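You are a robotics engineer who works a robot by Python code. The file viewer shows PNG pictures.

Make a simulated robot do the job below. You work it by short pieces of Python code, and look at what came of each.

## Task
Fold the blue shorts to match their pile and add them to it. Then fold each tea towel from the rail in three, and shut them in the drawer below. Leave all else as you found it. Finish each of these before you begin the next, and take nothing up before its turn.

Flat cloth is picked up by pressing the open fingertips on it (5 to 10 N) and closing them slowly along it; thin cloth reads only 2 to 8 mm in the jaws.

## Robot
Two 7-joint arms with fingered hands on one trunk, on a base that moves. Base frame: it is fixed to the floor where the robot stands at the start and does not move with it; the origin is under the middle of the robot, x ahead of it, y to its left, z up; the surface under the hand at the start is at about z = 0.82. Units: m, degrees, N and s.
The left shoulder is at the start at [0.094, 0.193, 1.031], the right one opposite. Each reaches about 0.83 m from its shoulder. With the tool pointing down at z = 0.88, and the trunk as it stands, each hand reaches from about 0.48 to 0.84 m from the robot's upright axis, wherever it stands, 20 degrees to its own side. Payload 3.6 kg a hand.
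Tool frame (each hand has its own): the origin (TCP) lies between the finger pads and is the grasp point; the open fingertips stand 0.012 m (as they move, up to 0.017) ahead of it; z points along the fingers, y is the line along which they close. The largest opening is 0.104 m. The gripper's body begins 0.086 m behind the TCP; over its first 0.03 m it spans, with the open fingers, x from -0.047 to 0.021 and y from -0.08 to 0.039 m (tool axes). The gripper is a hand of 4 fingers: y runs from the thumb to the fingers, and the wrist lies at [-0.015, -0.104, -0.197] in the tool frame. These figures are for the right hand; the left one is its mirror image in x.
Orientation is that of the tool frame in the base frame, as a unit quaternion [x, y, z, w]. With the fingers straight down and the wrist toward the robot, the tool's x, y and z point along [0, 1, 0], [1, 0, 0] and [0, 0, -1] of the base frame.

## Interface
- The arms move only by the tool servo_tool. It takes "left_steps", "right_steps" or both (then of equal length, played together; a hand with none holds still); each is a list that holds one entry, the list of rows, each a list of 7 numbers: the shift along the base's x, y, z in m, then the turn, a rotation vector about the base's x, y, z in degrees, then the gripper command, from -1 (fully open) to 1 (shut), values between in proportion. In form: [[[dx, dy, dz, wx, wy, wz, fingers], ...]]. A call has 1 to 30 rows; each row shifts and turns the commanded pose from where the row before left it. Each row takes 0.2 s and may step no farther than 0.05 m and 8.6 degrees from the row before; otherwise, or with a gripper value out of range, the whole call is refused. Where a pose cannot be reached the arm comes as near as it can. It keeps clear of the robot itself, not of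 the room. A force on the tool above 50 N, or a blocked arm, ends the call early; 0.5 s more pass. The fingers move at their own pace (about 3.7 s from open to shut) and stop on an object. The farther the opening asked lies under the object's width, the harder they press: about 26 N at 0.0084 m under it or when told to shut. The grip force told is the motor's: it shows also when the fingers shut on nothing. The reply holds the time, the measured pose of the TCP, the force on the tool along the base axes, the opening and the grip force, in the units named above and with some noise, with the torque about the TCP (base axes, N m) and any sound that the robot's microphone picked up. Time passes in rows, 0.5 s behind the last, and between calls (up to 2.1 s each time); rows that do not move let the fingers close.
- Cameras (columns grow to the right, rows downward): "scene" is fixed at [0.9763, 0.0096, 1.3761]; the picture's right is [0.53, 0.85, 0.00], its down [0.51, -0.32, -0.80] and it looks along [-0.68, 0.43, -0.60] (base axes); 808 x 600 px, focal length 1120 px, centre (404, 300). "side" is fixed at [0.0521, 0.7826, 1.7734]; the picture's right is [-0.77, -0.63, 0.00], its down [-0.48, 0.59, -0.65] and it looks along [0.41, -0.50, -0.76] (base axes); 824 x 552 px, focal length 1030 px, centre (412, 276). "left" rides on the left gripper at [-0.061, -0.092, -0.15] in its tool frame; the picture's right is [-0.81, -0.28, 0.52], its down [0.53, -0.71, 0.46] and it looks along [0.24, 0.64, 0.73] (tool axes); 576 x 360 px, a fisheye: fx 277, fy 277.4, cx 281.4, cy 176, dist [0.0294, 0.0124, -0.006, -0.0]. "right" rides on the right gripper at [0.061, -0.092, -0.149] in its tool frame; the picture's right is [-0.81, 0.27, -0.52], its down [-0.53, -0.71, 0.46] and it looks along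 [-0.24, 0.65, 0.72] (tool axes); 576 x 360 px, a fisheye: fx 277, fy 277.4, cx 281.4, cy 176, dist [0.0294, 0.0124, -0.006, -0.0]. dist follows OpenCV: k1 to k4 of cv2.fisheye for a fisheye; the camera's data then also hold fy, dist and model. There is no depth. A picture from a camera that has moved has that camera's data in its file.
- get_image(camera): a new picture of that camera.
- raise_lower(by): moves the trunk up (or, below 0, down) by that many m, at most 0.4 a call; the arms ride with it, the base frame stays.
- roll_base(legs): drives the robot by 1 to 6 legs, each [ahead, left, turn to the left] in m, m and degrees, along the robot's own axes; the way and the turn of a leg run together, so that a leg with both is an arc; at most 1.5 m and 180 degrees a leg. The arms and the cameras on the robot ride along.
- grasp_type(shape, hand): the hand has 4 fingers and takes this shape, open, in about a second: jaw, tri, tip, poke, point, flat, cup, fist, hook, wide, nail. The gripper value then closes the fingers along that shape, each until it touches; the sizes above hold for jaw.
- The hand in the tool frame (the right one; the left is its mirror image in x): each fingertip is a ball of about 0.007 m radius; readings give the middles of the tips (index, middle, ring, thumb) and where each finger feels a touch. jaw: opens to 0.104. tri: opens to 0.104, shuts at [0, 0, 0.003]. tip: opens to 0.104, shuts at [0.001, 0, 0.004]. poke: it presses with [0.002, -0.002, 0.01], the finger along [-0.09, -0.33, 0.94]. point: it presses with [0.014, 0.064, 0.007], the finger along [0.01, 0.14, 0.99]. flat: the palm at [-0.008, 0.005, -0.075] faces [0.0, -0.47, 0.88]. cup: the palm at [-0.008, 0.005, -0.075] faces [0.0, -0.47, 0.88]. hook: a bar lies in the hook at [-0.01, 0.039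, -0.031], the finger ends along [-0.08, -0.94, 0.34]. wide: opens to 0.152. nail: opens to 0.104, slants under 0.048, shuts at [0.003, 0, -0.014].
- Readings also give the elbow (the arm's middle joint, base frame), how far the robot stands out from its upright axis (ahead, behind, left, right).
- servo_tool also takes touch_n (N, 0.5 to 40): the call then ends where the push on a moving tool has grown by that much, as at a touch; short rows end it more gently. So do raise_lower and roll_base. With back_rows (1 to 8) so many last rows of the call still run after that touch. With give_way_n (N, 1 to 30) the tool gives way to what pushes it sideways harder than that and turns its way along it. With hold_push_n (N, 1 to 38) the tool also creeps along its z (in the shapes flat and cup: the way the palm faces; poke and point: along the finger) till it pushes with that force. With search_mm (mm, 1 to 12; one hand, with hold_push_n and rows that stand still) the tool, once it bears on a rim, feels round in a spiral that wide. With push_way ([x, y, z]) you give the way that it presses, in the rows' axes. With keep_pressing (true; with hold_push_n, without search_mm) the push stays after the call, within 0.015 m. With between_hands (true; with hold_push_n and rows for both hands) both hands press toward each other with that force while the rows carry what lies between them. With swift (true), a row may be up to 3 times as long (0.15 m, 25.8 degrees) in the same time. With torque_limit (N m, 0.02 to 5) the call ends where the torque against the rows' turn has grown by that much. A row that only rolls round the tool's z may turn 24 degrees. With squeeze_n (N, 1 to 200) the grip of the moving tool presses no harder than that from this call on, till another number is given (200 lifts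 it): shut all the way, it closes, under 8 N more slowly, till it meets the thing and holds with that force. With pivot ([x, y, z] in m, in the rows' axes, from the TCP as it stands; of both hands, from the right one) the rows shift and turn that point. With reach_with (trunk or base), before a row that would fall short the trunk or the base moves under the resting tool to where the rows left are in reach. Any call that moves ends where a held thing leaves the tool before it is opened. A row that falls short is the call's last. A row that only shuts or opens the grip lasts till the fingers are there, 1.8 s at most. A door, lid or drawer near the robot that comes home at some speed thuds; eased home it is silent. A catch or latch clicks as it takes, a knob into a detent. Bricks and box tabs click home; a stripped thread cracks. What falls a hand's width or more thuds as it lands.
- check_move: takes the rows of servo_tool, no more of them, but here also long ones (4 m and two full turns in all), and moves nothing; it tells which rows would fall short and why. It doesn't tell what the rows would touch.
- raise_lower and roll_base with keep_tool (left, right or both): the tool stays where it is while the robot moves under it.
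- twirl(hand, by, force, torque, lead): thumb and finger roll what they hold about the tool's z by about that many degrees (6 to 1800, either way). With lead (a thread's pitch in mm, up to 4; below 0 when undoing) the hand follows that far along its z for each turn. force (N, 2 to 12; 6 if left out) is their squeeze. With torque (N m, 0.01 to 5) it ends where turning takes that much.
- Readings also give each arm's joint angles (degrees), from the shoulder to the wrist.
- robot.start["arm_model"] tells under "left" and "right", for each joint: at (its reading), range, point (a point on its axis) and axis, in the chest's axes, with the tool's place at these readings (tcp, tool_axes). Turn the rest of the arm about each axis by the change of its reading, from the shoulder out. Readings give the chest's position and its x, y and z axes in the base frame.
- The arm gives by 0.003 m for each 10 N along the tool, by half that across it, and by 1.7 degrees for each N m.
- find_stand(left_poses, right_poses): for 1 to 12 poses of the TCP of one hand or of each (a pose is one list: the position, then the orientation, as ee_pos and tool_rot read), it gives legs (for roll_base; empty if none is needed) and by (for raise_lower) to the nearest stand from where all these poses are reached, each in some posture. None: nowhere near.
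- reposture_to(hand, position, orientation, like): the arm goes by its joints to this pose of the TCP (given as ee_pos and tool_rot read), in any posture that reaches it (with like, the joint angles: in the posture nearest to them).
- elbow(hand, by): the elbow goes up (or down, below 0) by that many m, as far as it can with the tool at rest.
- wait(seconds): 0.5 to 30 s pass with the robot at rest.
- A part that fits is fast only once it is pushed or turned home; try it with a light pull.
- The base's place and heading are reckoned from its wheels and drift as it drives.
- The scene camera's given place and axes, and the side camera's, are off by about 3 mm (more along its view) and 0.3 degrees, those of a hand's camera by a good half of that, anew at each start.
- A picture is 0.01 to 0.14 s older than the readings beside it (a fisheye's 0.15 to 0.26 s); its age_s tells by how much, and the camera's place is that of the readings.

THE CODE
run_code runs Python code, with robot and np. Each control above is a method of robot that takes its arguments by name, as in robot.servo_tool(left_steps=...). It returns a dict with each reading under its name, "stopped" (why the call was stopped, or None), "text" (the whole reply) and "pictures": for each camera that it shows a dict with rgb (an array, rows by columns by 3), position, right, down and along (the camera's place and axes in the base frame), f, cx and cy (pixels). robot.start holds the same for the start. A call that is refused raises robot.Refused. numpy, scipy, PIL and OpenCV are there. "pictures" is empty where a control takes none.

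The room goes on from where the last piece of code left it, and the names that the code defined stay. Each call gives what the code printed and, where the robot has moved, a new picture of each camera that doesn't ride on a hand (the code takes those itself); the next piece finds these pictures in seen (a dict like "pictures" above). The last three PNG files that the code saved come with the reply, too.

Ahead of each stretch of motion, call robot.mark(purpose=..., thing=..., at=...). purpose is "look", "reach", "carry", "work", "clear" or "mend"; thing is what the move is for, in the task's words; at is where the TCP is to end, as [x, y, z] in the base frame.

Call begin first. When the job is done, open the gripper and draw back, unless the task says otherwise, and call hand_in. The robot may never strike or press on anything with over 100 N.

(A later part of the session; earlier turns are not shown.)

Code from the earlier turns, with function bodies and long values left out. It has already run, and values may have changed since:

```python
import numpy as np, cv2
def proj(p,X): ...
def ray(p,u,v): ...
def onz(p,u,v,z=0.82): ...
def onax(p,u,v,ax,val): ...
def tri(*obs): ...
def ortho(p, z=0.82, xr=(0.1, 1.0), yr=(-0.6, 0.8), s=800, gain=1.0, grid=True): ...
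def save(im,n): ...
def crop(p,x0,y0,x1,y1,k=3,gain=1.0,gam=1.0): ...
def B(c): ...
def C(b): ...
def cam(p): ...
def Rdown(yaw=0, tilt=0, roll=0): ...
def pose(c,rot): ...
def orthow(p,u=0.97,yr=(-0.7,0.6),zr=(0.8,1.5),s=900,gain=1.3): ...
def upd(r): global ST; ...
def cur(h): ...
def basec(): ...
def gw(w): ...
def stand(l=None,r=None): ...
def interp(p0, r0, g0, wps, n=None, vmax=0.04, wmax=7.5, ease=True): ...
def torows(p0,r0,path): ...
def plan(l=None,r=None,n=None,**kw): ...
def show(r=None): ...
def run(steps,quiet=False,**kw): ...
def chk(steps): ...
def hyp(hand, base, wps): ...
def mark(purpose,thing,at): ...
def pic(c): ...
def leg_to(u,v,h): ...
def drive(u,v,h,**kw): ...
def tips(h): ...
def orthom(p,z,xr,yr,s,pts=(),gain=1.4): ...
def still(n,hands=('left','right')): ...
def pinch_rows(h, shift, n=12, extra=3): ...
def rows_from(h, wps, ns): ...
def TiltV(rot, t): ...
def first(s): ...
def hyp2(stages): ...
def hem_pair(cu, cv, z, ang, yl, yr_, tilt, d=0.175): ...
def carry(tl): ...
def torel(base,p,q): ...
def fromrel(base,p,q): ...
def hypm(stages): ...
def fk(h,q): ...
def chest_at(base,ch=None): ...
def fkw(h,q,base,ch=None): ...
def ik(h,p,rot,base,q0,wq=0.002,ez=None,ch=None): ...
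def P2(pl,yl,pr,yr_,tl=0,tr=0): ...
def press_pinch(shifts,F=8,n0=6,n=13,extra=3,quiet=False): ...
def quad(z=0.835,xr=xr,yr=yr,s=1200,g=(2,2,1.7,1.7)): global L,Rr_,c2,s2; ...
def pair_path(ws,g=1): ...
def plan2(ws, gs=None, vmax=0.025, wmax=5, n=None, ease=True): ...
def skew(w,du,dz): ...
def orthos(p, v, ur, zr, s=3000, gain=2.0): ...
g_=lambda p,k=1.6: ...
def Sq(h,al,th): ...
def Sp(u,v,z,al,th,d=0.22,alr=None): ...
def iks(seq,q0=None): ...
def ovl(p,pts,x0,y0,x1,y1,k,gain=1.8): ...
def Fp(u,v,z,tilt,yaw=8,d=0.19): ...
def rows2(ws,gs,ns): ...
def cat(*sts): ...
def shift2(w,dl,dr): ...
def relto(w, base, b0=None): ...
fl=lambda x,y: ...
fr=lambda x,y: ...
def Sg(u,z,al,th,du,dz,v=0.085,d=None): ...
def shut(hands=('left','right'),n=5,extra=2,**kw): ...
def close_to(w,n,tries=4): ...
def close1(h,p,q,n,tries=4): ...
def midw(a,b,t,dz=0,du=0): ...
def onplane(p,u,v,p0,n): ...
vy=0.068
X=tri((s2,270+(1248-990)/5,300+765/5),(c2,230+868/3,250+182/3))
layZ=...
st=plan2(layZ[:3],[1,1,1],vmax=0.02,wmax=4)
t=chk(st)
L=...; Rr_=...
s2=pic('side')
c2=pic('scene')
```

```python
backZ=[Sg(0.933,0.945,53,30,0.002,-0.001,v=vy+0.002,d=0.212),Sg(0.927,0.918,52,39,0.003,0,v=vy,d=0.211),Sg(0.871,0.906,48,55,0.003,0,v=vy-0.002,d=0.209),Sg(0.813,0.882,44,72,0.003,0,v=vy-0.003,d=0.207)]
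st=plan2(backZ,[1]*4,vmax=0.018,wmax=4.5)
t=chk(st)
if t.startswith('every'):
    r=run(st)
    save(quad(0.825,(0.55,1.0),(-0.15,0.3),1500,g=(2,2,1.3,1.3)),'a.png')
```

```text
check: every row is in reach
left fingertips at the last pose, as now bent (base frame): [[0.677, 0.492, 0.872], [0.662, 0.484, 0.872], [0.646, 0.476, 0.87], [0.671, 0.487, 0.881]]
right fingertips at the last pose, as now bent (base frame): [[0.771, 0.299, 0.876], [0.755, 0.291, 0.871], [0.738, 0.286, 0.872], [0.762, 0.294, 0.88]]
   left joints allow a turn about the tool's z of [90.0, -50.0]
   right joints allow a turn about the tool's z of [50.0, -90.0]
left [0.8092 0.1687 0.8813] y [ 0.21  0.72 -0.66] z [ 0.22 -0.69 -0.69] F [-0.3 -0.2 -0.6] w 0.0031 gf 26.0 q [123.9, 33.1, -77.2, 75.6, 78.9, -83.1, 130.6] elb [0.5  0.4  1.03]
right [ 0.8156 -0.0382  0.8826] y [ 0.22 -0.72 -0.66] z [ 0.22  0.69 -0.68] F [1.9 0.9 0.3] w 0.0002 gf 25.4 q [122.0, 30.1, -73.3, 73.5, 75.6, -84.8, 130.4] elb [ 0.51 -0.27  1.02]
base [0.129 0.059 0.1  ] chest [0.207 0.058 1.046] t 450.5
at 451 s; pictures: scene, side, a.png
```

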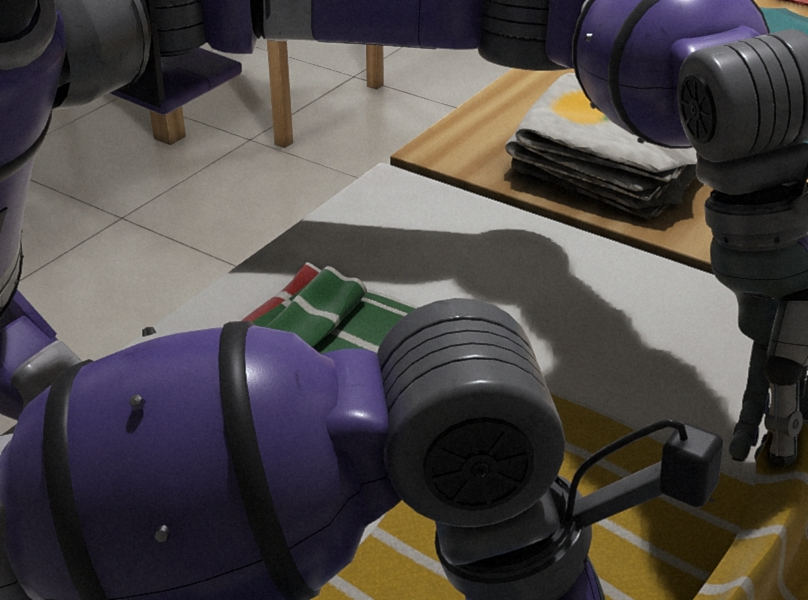

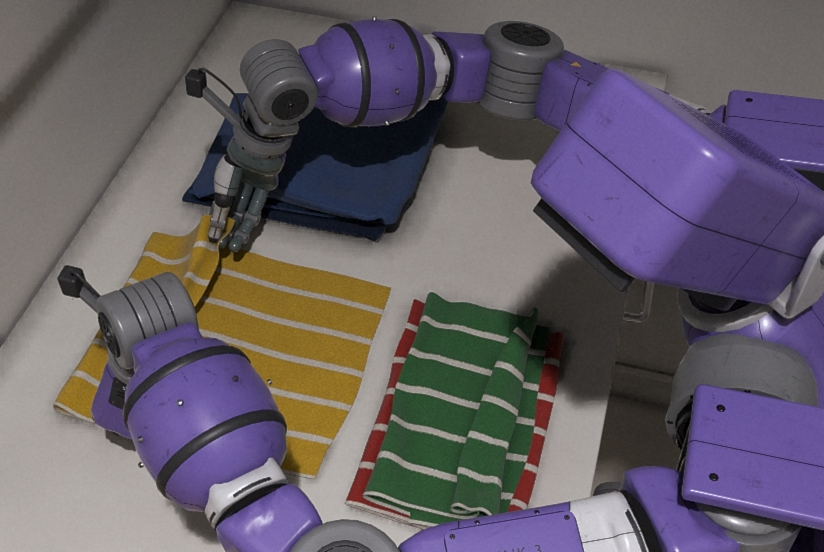

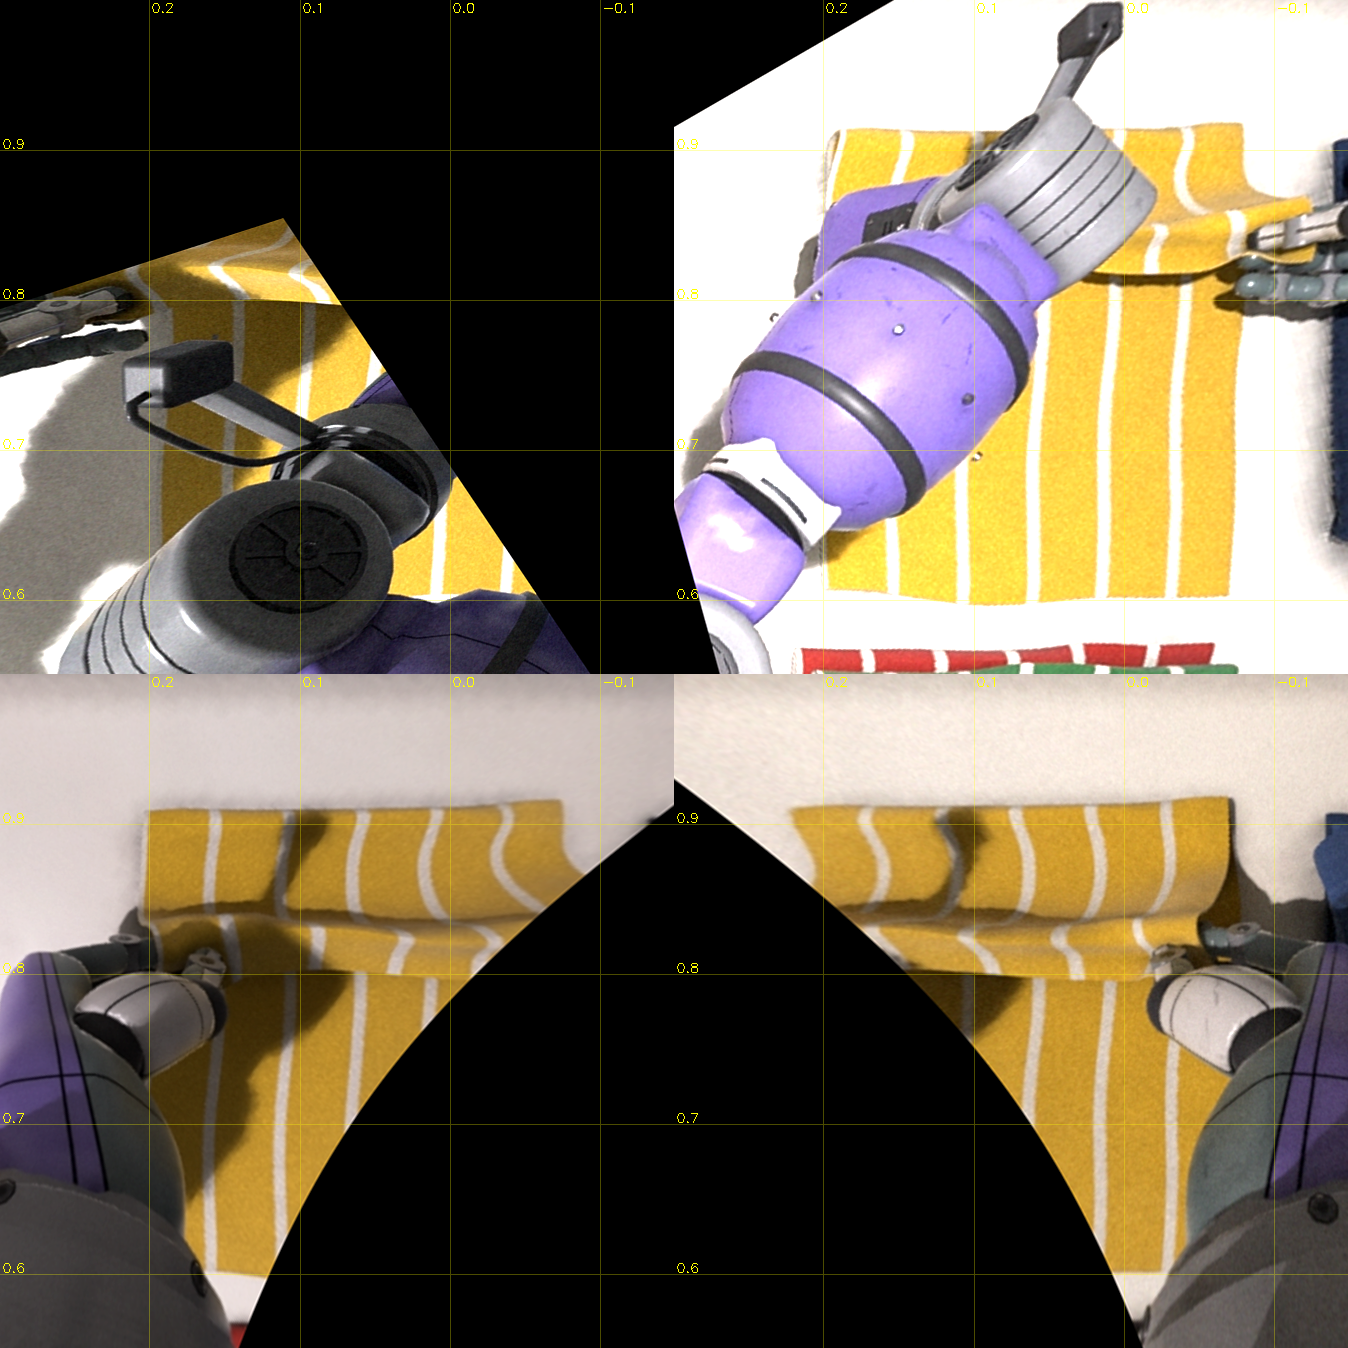

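```python
vy=0.0655
f1=Sg(0.778,0.850,40,82,0.002,0,v=vy,d=0.206)
st=plan2([f1],[1],vmax=0.012,wmax=4)
t=chk(st)
if t.startswith('every'):
    r=run(st)
    save(quad(0.825,(0.55,1.0),(-0.15,0.3),1500,g=(2,2,1.3,1.3)),'a.png')
    save(np.vstack([crop(L,0,0,576,360,2,1.2),crop(Rr_,0,0,576,360,2,1.3)]),'b.png')
```

```text
check: every row is in reach
left fingertips at the last pose, as now bent (base frame): [[0.644, 0.478, 0.84], [0.63, 0.47, 0.843], [0.614, 0.462, 0.843], [0.641, 0.473, 0.849]]
right fingertips at the last pose, as now bent (base frame): [[0.738, 0.284, 0.842], [0.721, 0.276, 0.842], [0.704, 0.271, 0.844], [0.729, 0.279, 0.848]]
   left joints allow a turn about the tool's z of [100.0, -50.0]
   right joints allow a turn about the tool's z of [50.0, -100.0]
left [0.7763 0.1685 0.8503] y [ 0.09  0.76 -0.64] z [ 0.11 -0.64 -0.76] F [ 0.   0.1 -0.1] w 0.0031 gf 26.4 q [123.6, 31.7, -80.0, 75.6, 82.5, -89.9, 132.9] elb [0.5  0.39 1.03]
right [ 0.7801 -0.0374  0.8505] y [ 0.08 -0.76 -0.64] z [ 0.1   0.64 -0.76] F [1.6 1.1 0.3] w 0.0002 gf 26.1 q [122.1, 28.8, -77.0, 73.3, 80.3, -91.8, 133.3] elb [ 0.51 -0.26  1.02]
base [0.129 0.059 0.1  ] chest [0.207 0.058 1.046] t 452.5
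at 453 s; pictures: scene, side, a.png, b.png
```

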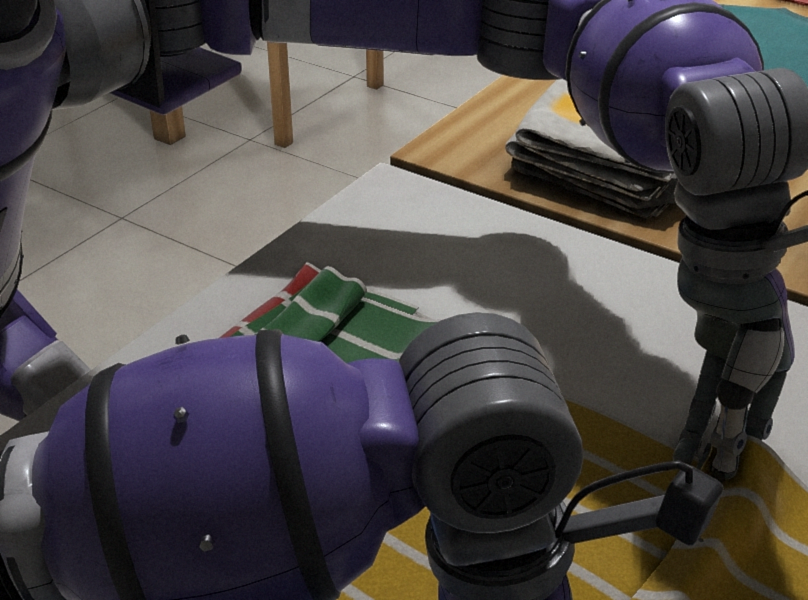

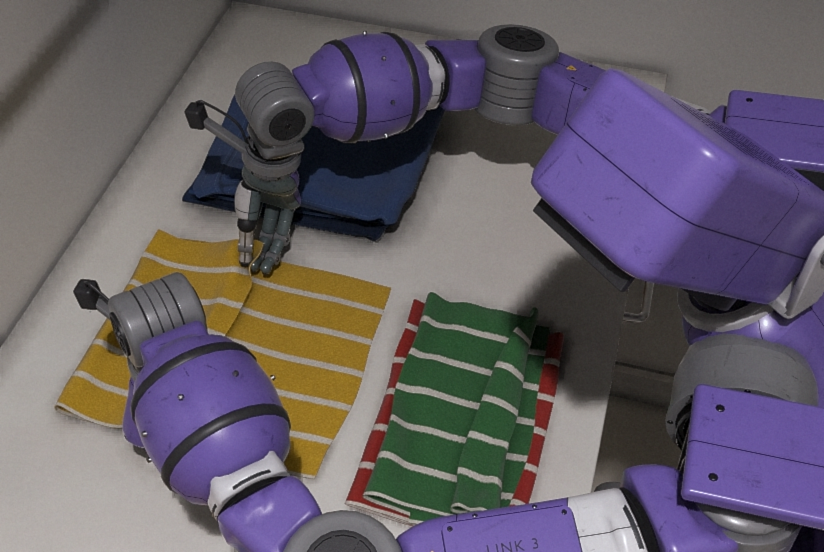

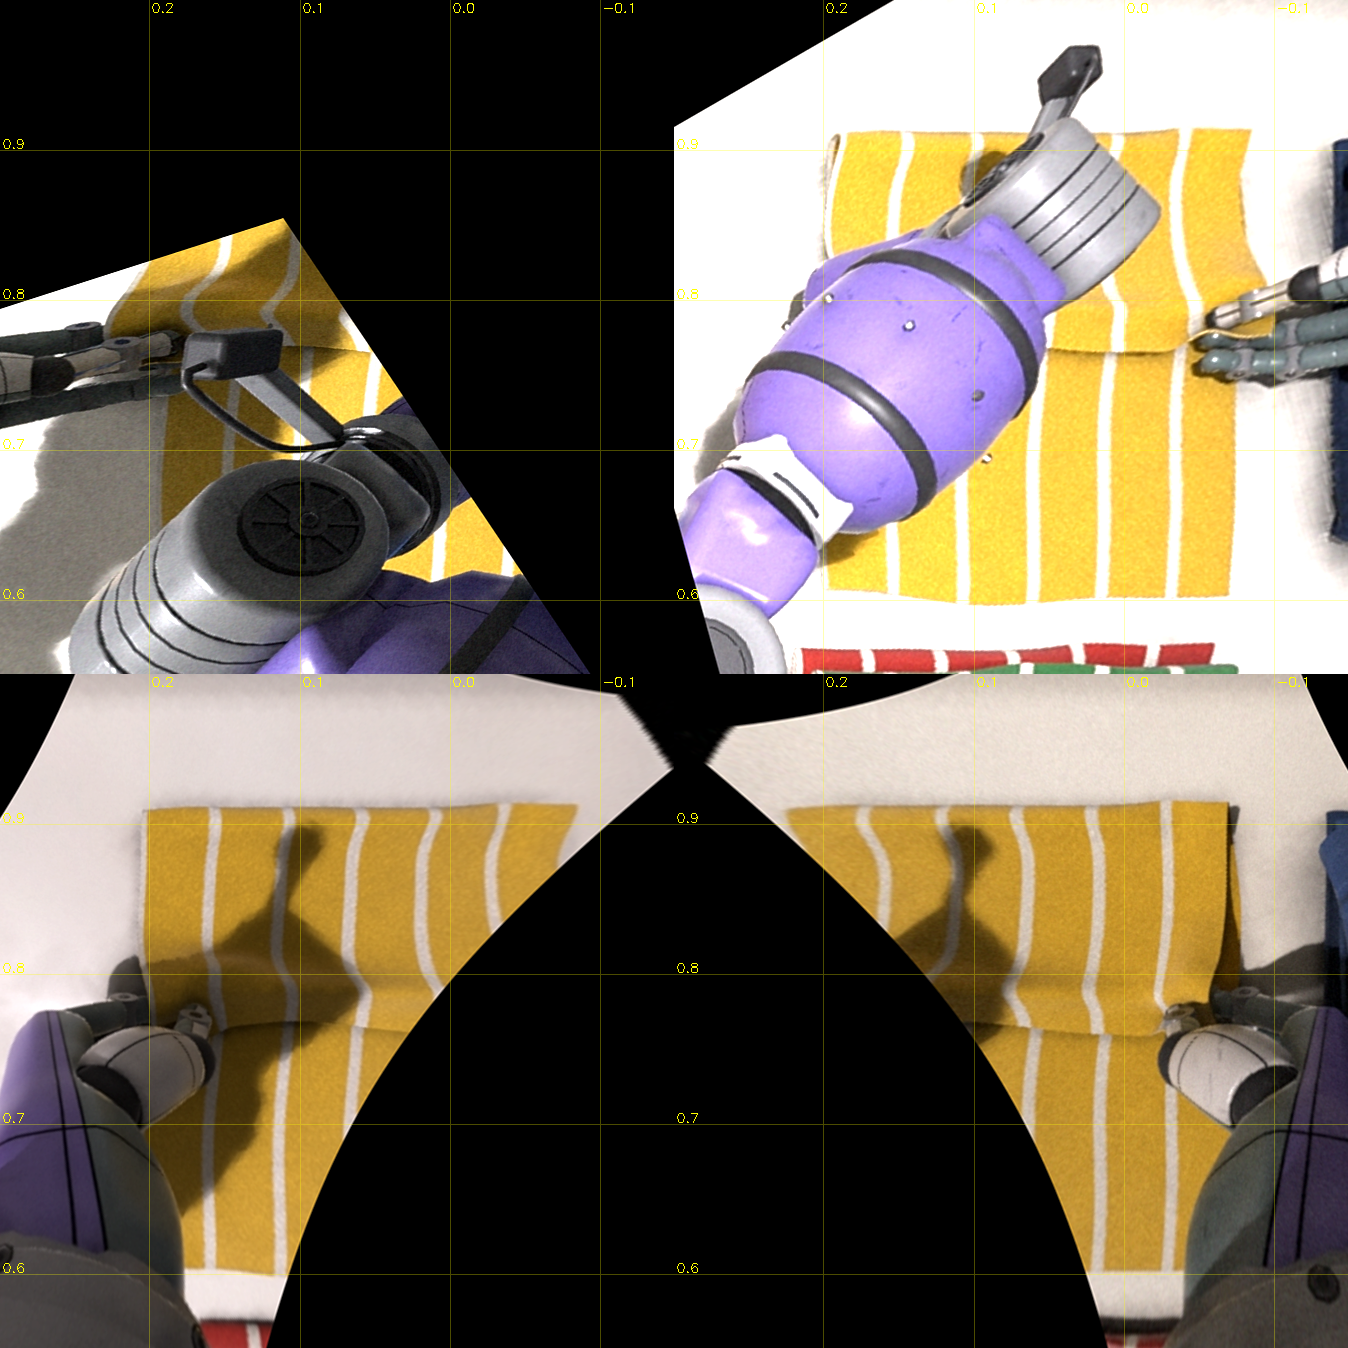

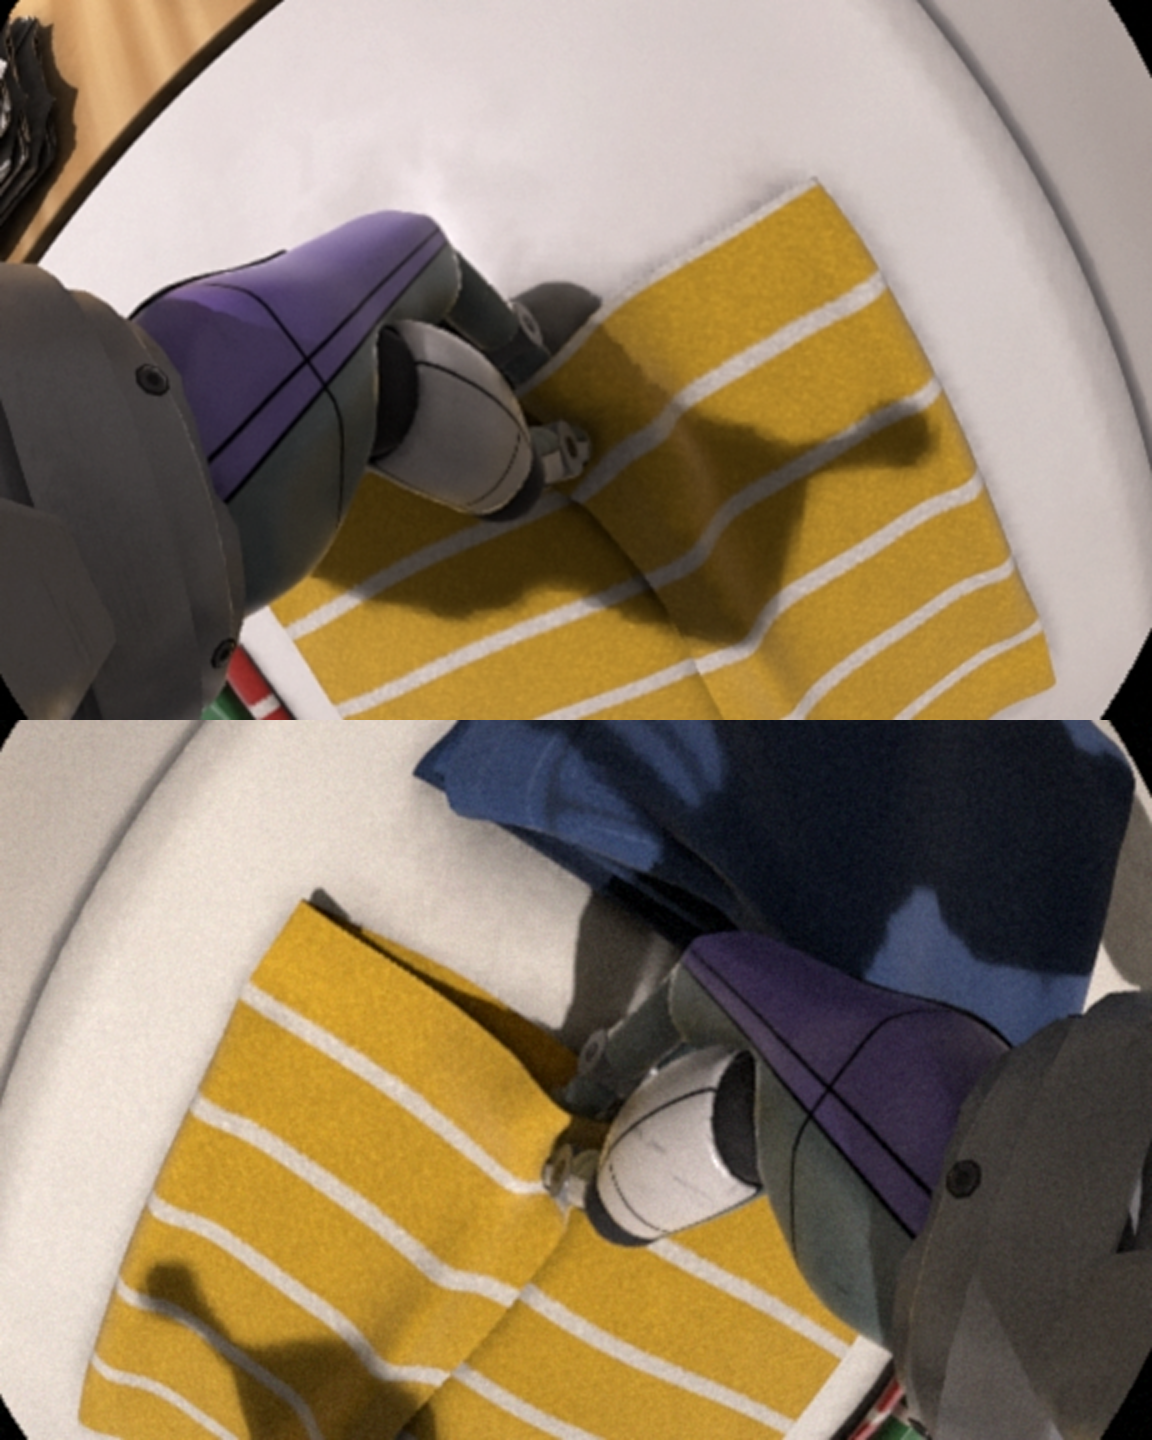

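```python
o1=Sg(0.778,0.856,40,82,0.002,0,v=vy+0.001,d=0.222)
o2=Sg(0.778,0.868,37,82,0.002,0,v=vy+0.003,d=0.250)
o3=Sg(0.785,0.905,30,82,0.002,0,v=vy+0.003,d=0.262)
st=rows2([o1,o2,o3],[gw(0.022),gw(0.024),gw(0.03)],[5,3,3])
t=chk(st)
if t.startswith('every'):
    mark('clear','yellow tea towel',o3[0])
    r=run(st)
    save(quad(0.825,(0.55,1.0),(-0.15,0.3),1500,g=(2,2,1.3,1.3)),'a.png')
    save(np.vstack([crop(L,0,0,576,360,2,1.2),crop(Rr_,0,0,576,360,2,1.3)]),'b.png')
```

```text
check: every row is in reach
left fingertips at the last pose, as now bent (base frame): [[0.637, 0.511, 0.895], [0.623, 0.502, 0.898], [0.607, 0.494, 0.898], [0.634, 0.504, 0.904]]
right fingertips at the last pose, as now bent (base frame): [[0.756, 0.262, 0.897], [0.738, 0.255, 0.897], [0.72, 0.251, 0.898], [0.747, 0.26, 0.903]]
   left joints allow a turn about the tool's z of [190.0, -40.0]
   right joints allow a turn about the tool's z of [40.0, -190.0]
left [0.7829 0.2003 0.9044] y [ 0.07  0.87 -0.5 ] z [ 0.13 -0.5  -0.86] F [-0.8 -0.2 -0.3] w 0.03 gf 0.1 q [131.1, 28.9, -81.2, 70.9, 79.6, -100.4, 130.9] elb [0.51 0.38 1.06]
right [ 0.7873 -0.0623  0.904 ] y [ 0.07 -0.86 -0.5 ] z [ 0.12  0.5  -0.86] F [ 1.4  0.2 -0.2] w 0.0293 gf 0.1 q [129.6, 25.2, -78.5, 68.2, 77.4, -101.9, 131.4] elb [ 0.52 -0.24  1.06]
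base [0.129 0.059 0.1  ] chest [0.207 0.058 1.046] t 455.2
at 455 s; pictures: scene, side, a.png, b.png
```

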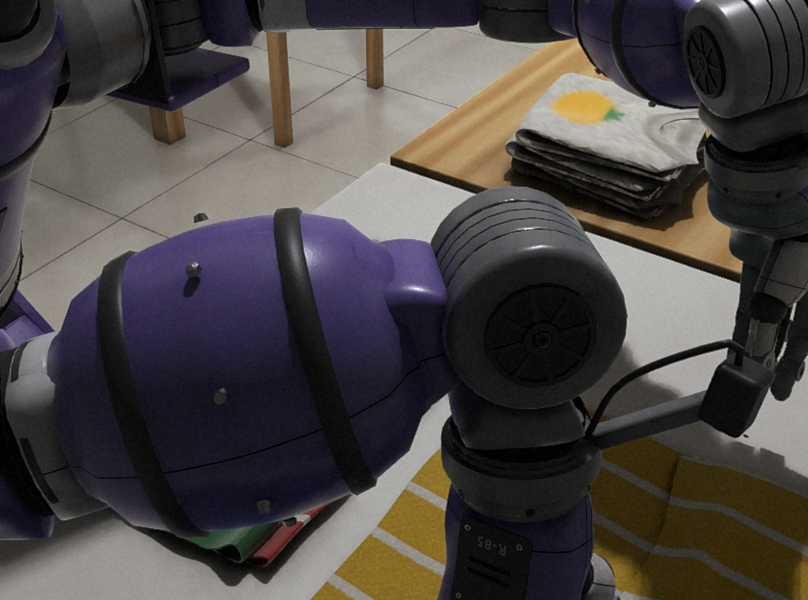

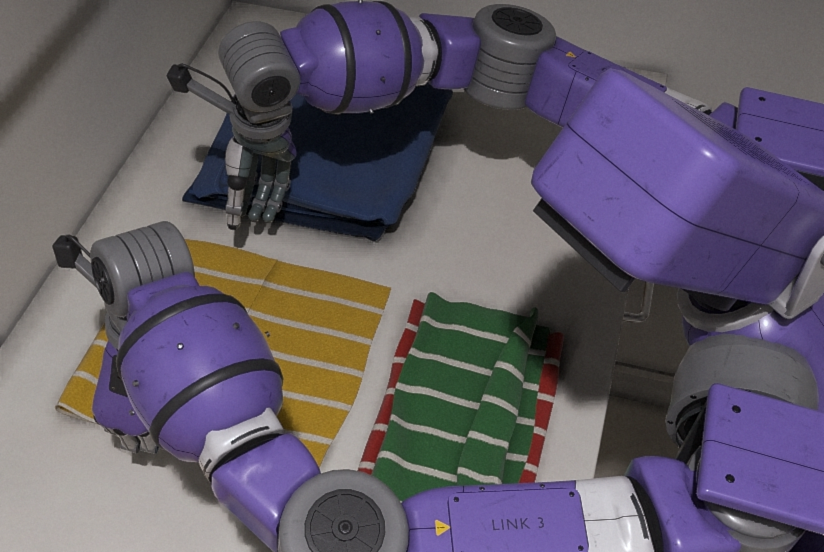

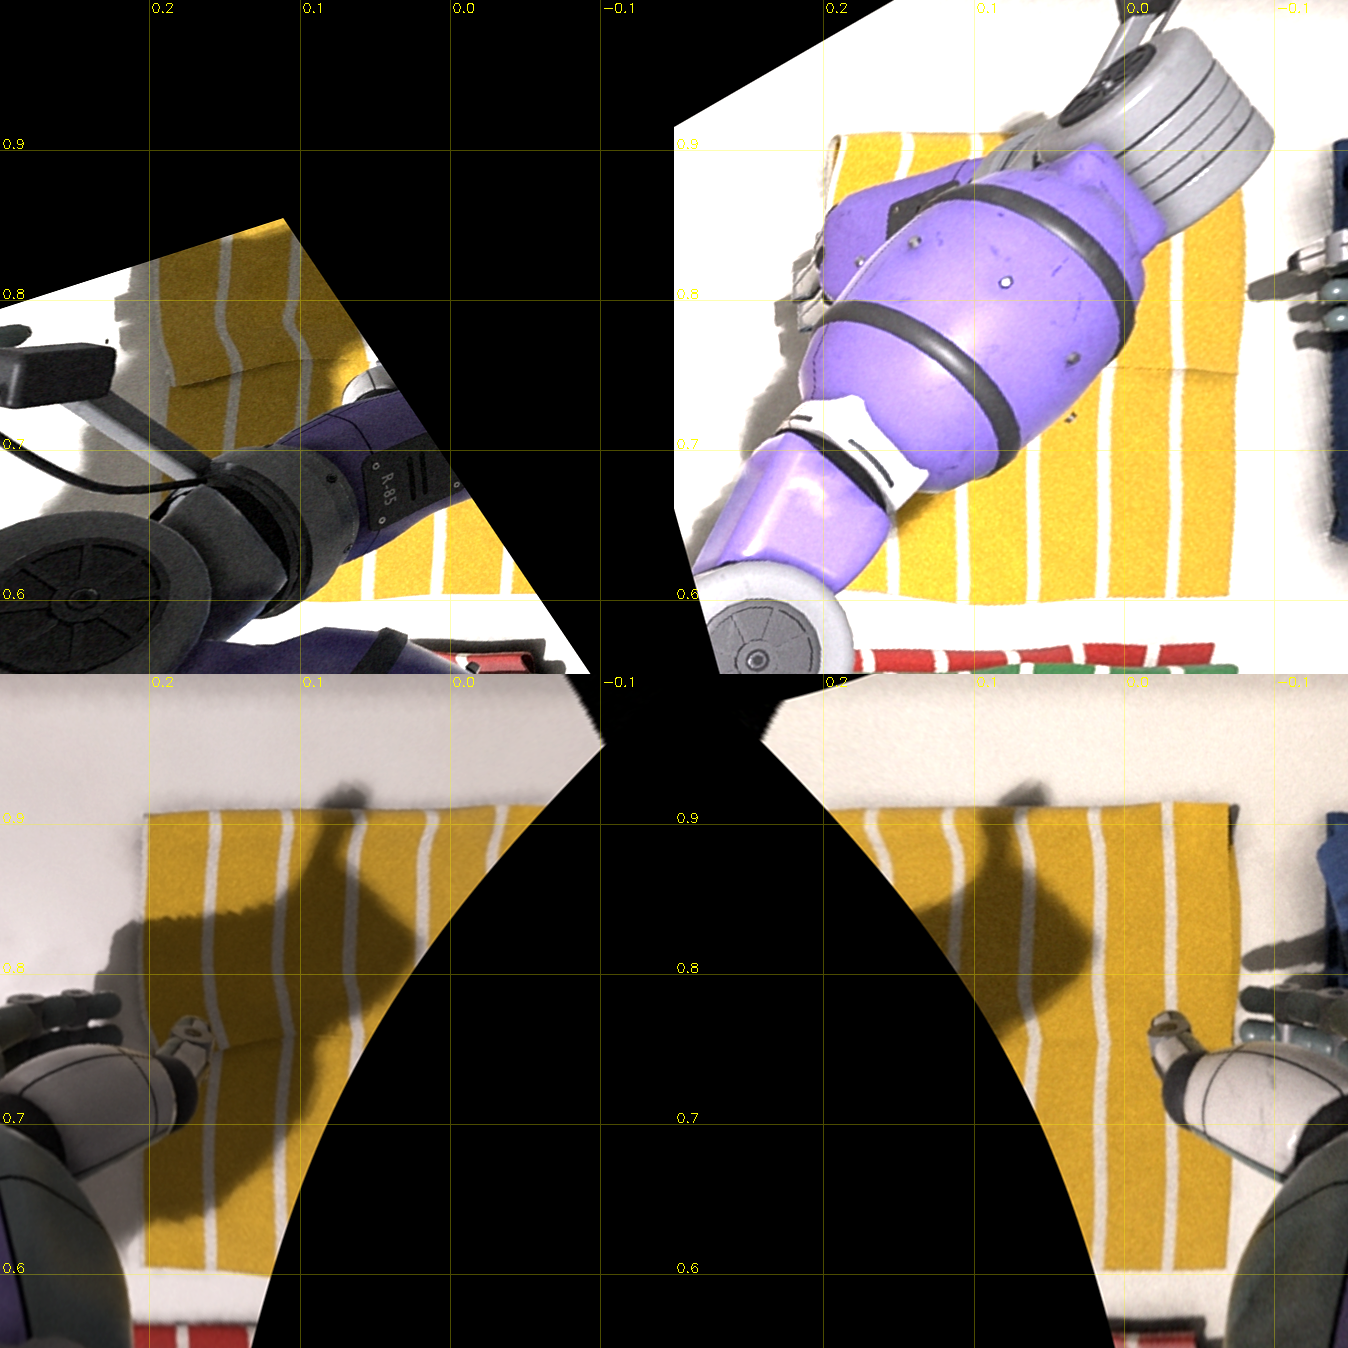

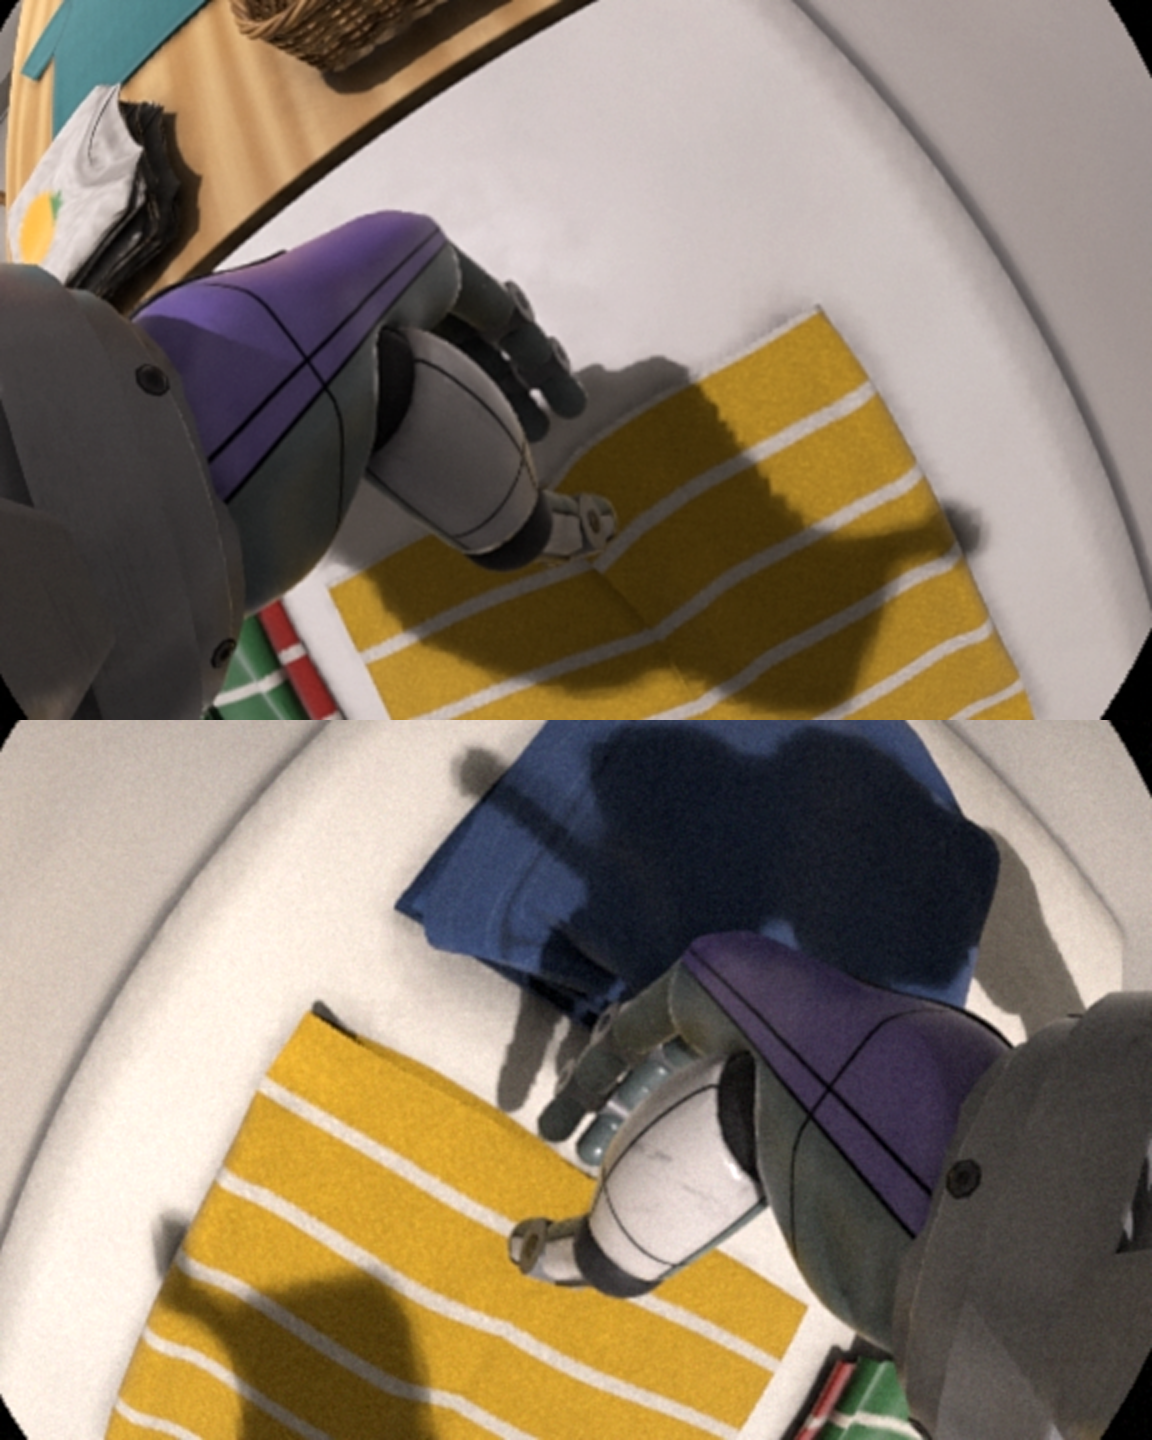

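```python
vy=0.065
m1=hem_pair(0.85,vy,0.91,0,40,-40,0,0.235)
p0=Fp(0.898,vy,0.875,0,12,0.19)
p1=Fp(0.898,vy,0.841,-2,12,0.19)
iks([(tuple(basec().round(3).tolist()),[m1,p0,p1])])
st=plan2([m1,p0],[gw(0.038),gw(0.042)],vmax=0.025,wmax=7)
t=chk(st)
if t.startswith('every'):
    mark('reach','yellow tea towel',p1[0])
    r=run(st)
    save(quad(0.828,(0.55,1.0),(-0.15,0.3),1500,g=(2,2,1.3,1.3)),'a.png')
    print(tips('left').round(3),tips('right').round(3))
```

```text
(0.129, 0.059, 0.1) [0.85 0.06 0.91] [137, 14, -96, 56, 64, -88, 82] e0.0 el[0.53 0.3  1.09] | [136, 12, -94, 55, 62, -89, 82] e0.0 el[ 0.53 -0.17  1.08]
(0.129, 0.059, 0.1) [0.9  0.06 0.88] [129, 15, -85, 43, 76, -60, 18] e0.0 el[0.53 0.3  1.05] | [128, 14, -83, 42, 74, -61, 19] e0.0 el[ 0.53 -0.18  1.04]
(0.129, 0.059, 0.1) [0.9  0.06 0.84] [126, 13, -85, 39, 77, -59, 16] e0.0 el[0.53 0.29 1.03] | [125, 12, -83, 38, 75, -59, 17] e0.0 el[ 0.54 -0.17  1.03]
check: every row is in reach
left fingertips at the last pose, as now bent (base frame): [[0.778, 0.51, 0.872], [0.775, 0.527, 0.872], [0.771, 0.543, 0.876], [0.733, 0.506, 0.872]]
right fingertips at the last pose, as now bent (base frame): [[0.847, 0.356, 0.871], [0.857, 0.342, 0.871], [0.868, 0.329, 0.874], [0.815, 0.324, 0.872]]
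   left joints allow a turn about the tool's z of [20.0, -50.0]
   right joints allow a turn about the tool's z of [50.0, -20.0]
left [0.8977 0.1595 0.8756] y [ 0.98 -0.21  0.  ] z [ 0.  0. -1.] F [-0.5  0.1 -0.2] w 0.0413 gf 0.1 q [128.3, 15.2, -85.3, 43.5, 76.0, -59.6, 18.7] elb [0.53 0.3  1.05]
right [ 0.8979 -0.0306  0.875 ] y [0.98 0.21 0.01] z [ 0.01 -0.   -1.  ] F [ 1.1  0.3 -0.5] w 0.0413 gf 0.0 q [127.5, 13.9, -83.3, 43.0, 74.1, -60.0, 19.2] elb [ 0.53 -0.18  1.05]
base [0.129 0.059 0.1  ] chest [0.207 0.058 1.046] t 459.7
[[0.924 0.147 0.871]
 [0.928 0.164 0.871]
 [0.931 0.181 0.876]
 [0.87  0.165 0.872]] [[ 0.924 -0.019  0.872]
 [ 0.928 -0.035  0.872]
 [ 0.931 -0.051  0.875]
 [ 0.871 -0.037  0.872]]
at 460 s; pictures: scene, side, a.png
```

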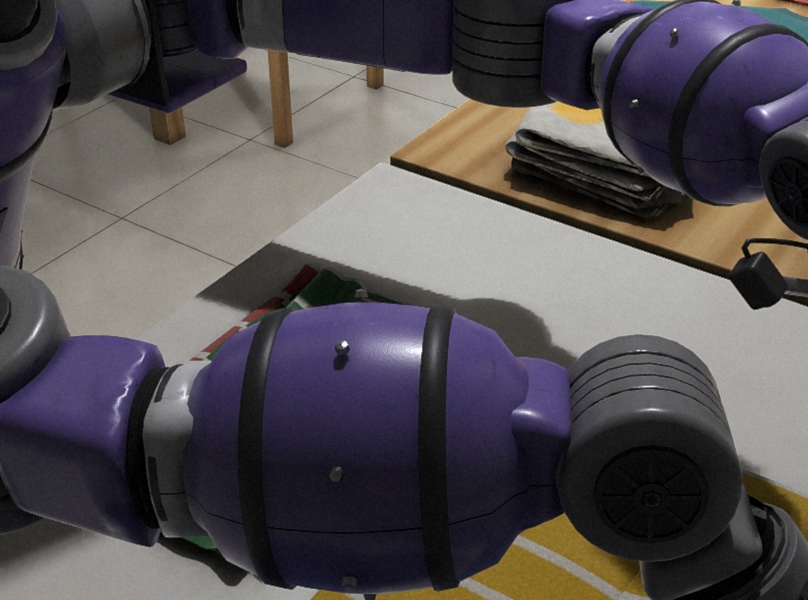

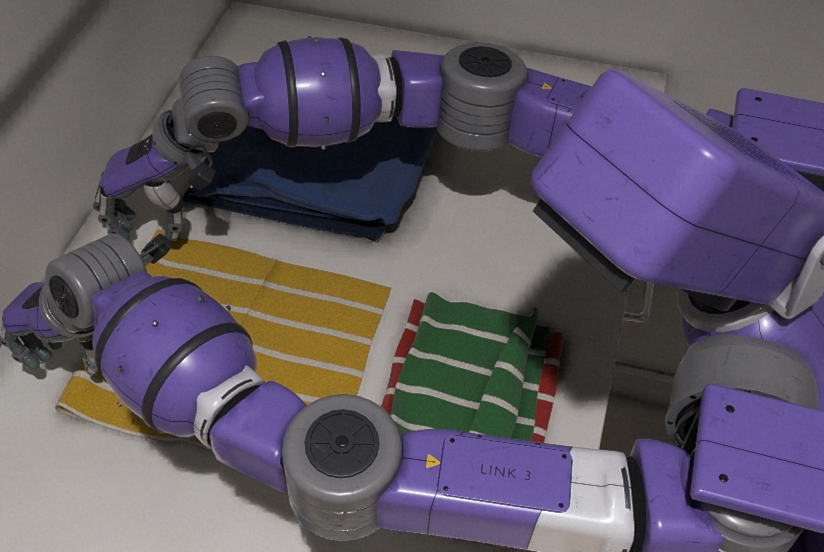

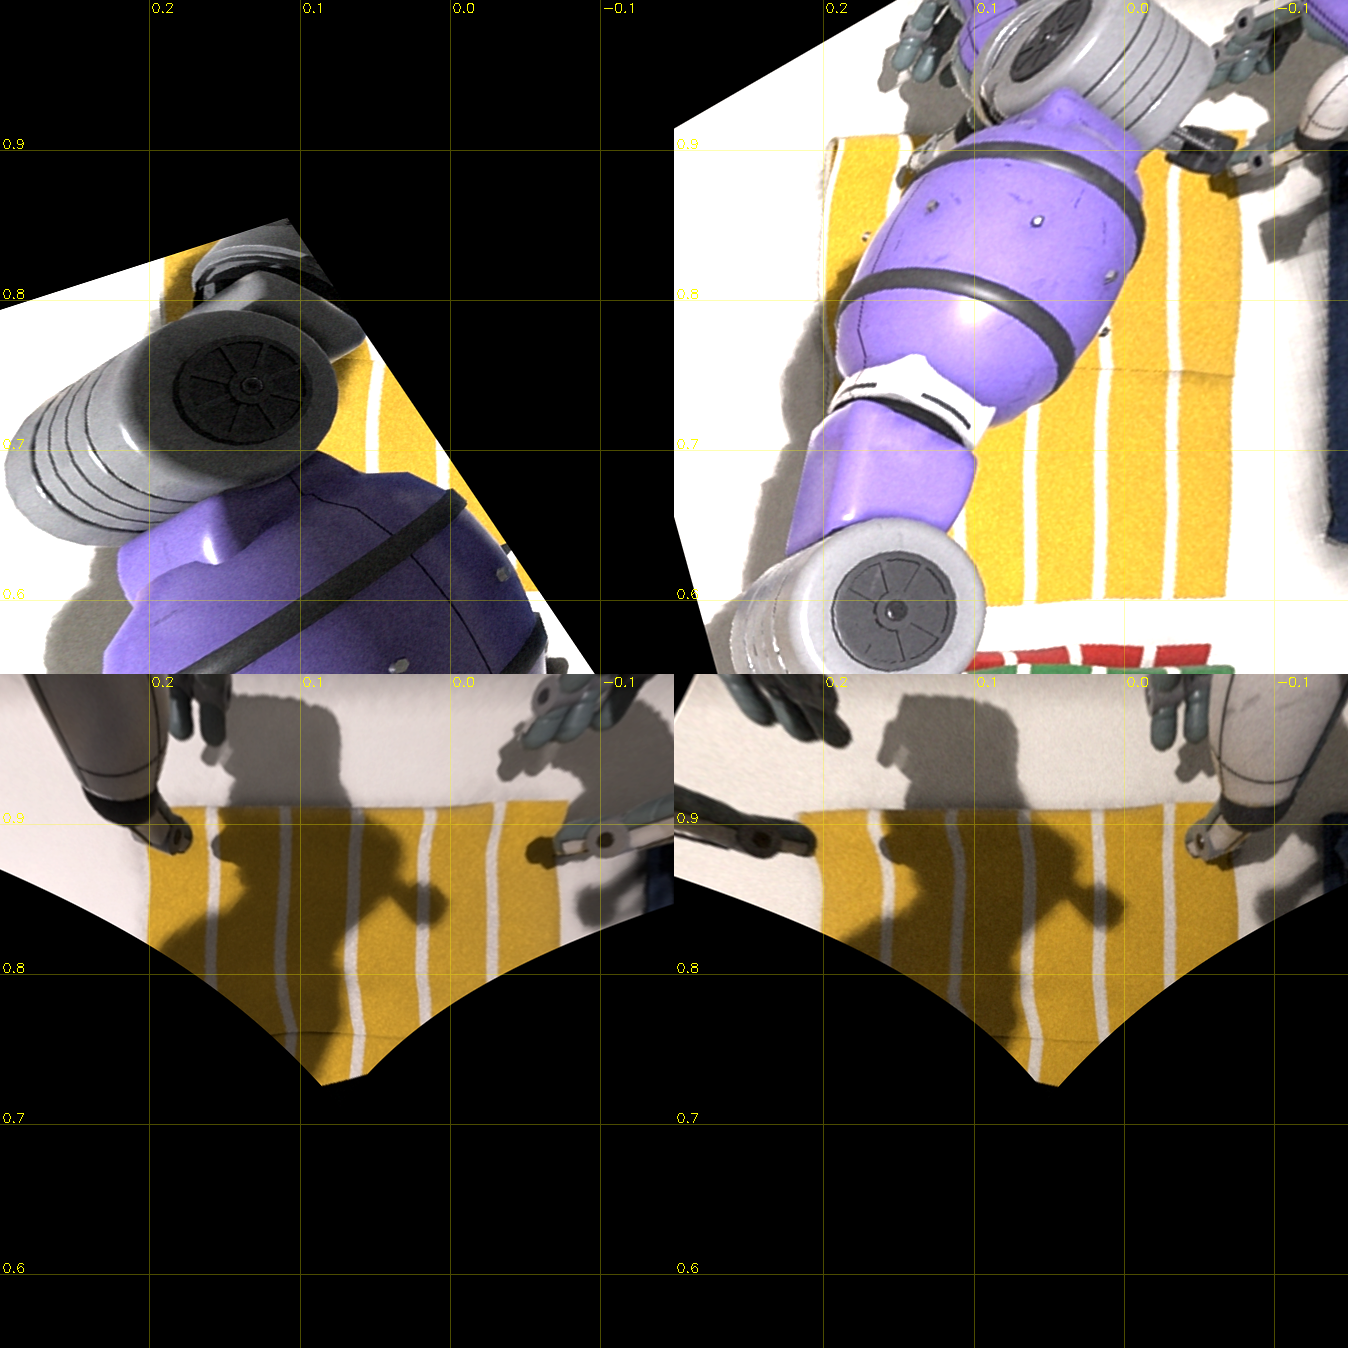

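```python
p1=shift2(Fp(0.900,vy,0.840,-2,12,0.19),(-0.001,0,0),(0.001,0,0))
r=run(rows2([p1],[gw(0.038)],[4]),quiet=True)
print(r['stopped'])
if not r['stopped']:
    r=press_pinch({'left':(-0.011,0,0),'right':(-0.011,0,0)},F=6,n0=6,n=10)
    L,Rr_=pic('left'),pic('right')
    save(np.vstack([crop(L,0,0,576,360,2,1.5),crop(Rr_,0,0,576,360,2,1.5)]),'b.png')
```

```text
None
   left_mean force [0.51, -2.23, 5.98]
   left_touch [[-0.0063, 0.014, 0.0124], None, None, None]
   right_mean force [2.22, 1.72, 5.78]
   right_touch [[0.0069, 0.0133, 0.0121], None, None, None]
   left joints allow a turn about the tool's z of [20.0, -50.0]
   right joints allow a turn about the tool's z of [50.0, -20.0]
left [0.8874 0.1582 0.8326] y [ 0.98 -0.21 -0.03] z [-0.03 -0.01 -1.  ] F [ 0.  -2.4  5.5] w 0.0082 gf 26.2 q [123.9, 16.6, -84.7, 46.1, 74.4, -57.9, 20.4] elb [0.53 0.31 1.03]
right [ 0.8899 -0.0299  0.8323] y [ 0.98  0.21 -0.03] z [-0.03  0.01 -1.  ] F [1.2 1.5 6.6] w 0.0096 gf 26.0 q [123.3, 14.2, -82.7, 43.6, 72.6, -58.6, 19.8] elb [ 0.53 -0.18  1.02]
base [0.129 0.059 0.1  ] chest [0.206 0.058 1.046] t 464.9
at 465 s; pictures: scene, side, b.png
```

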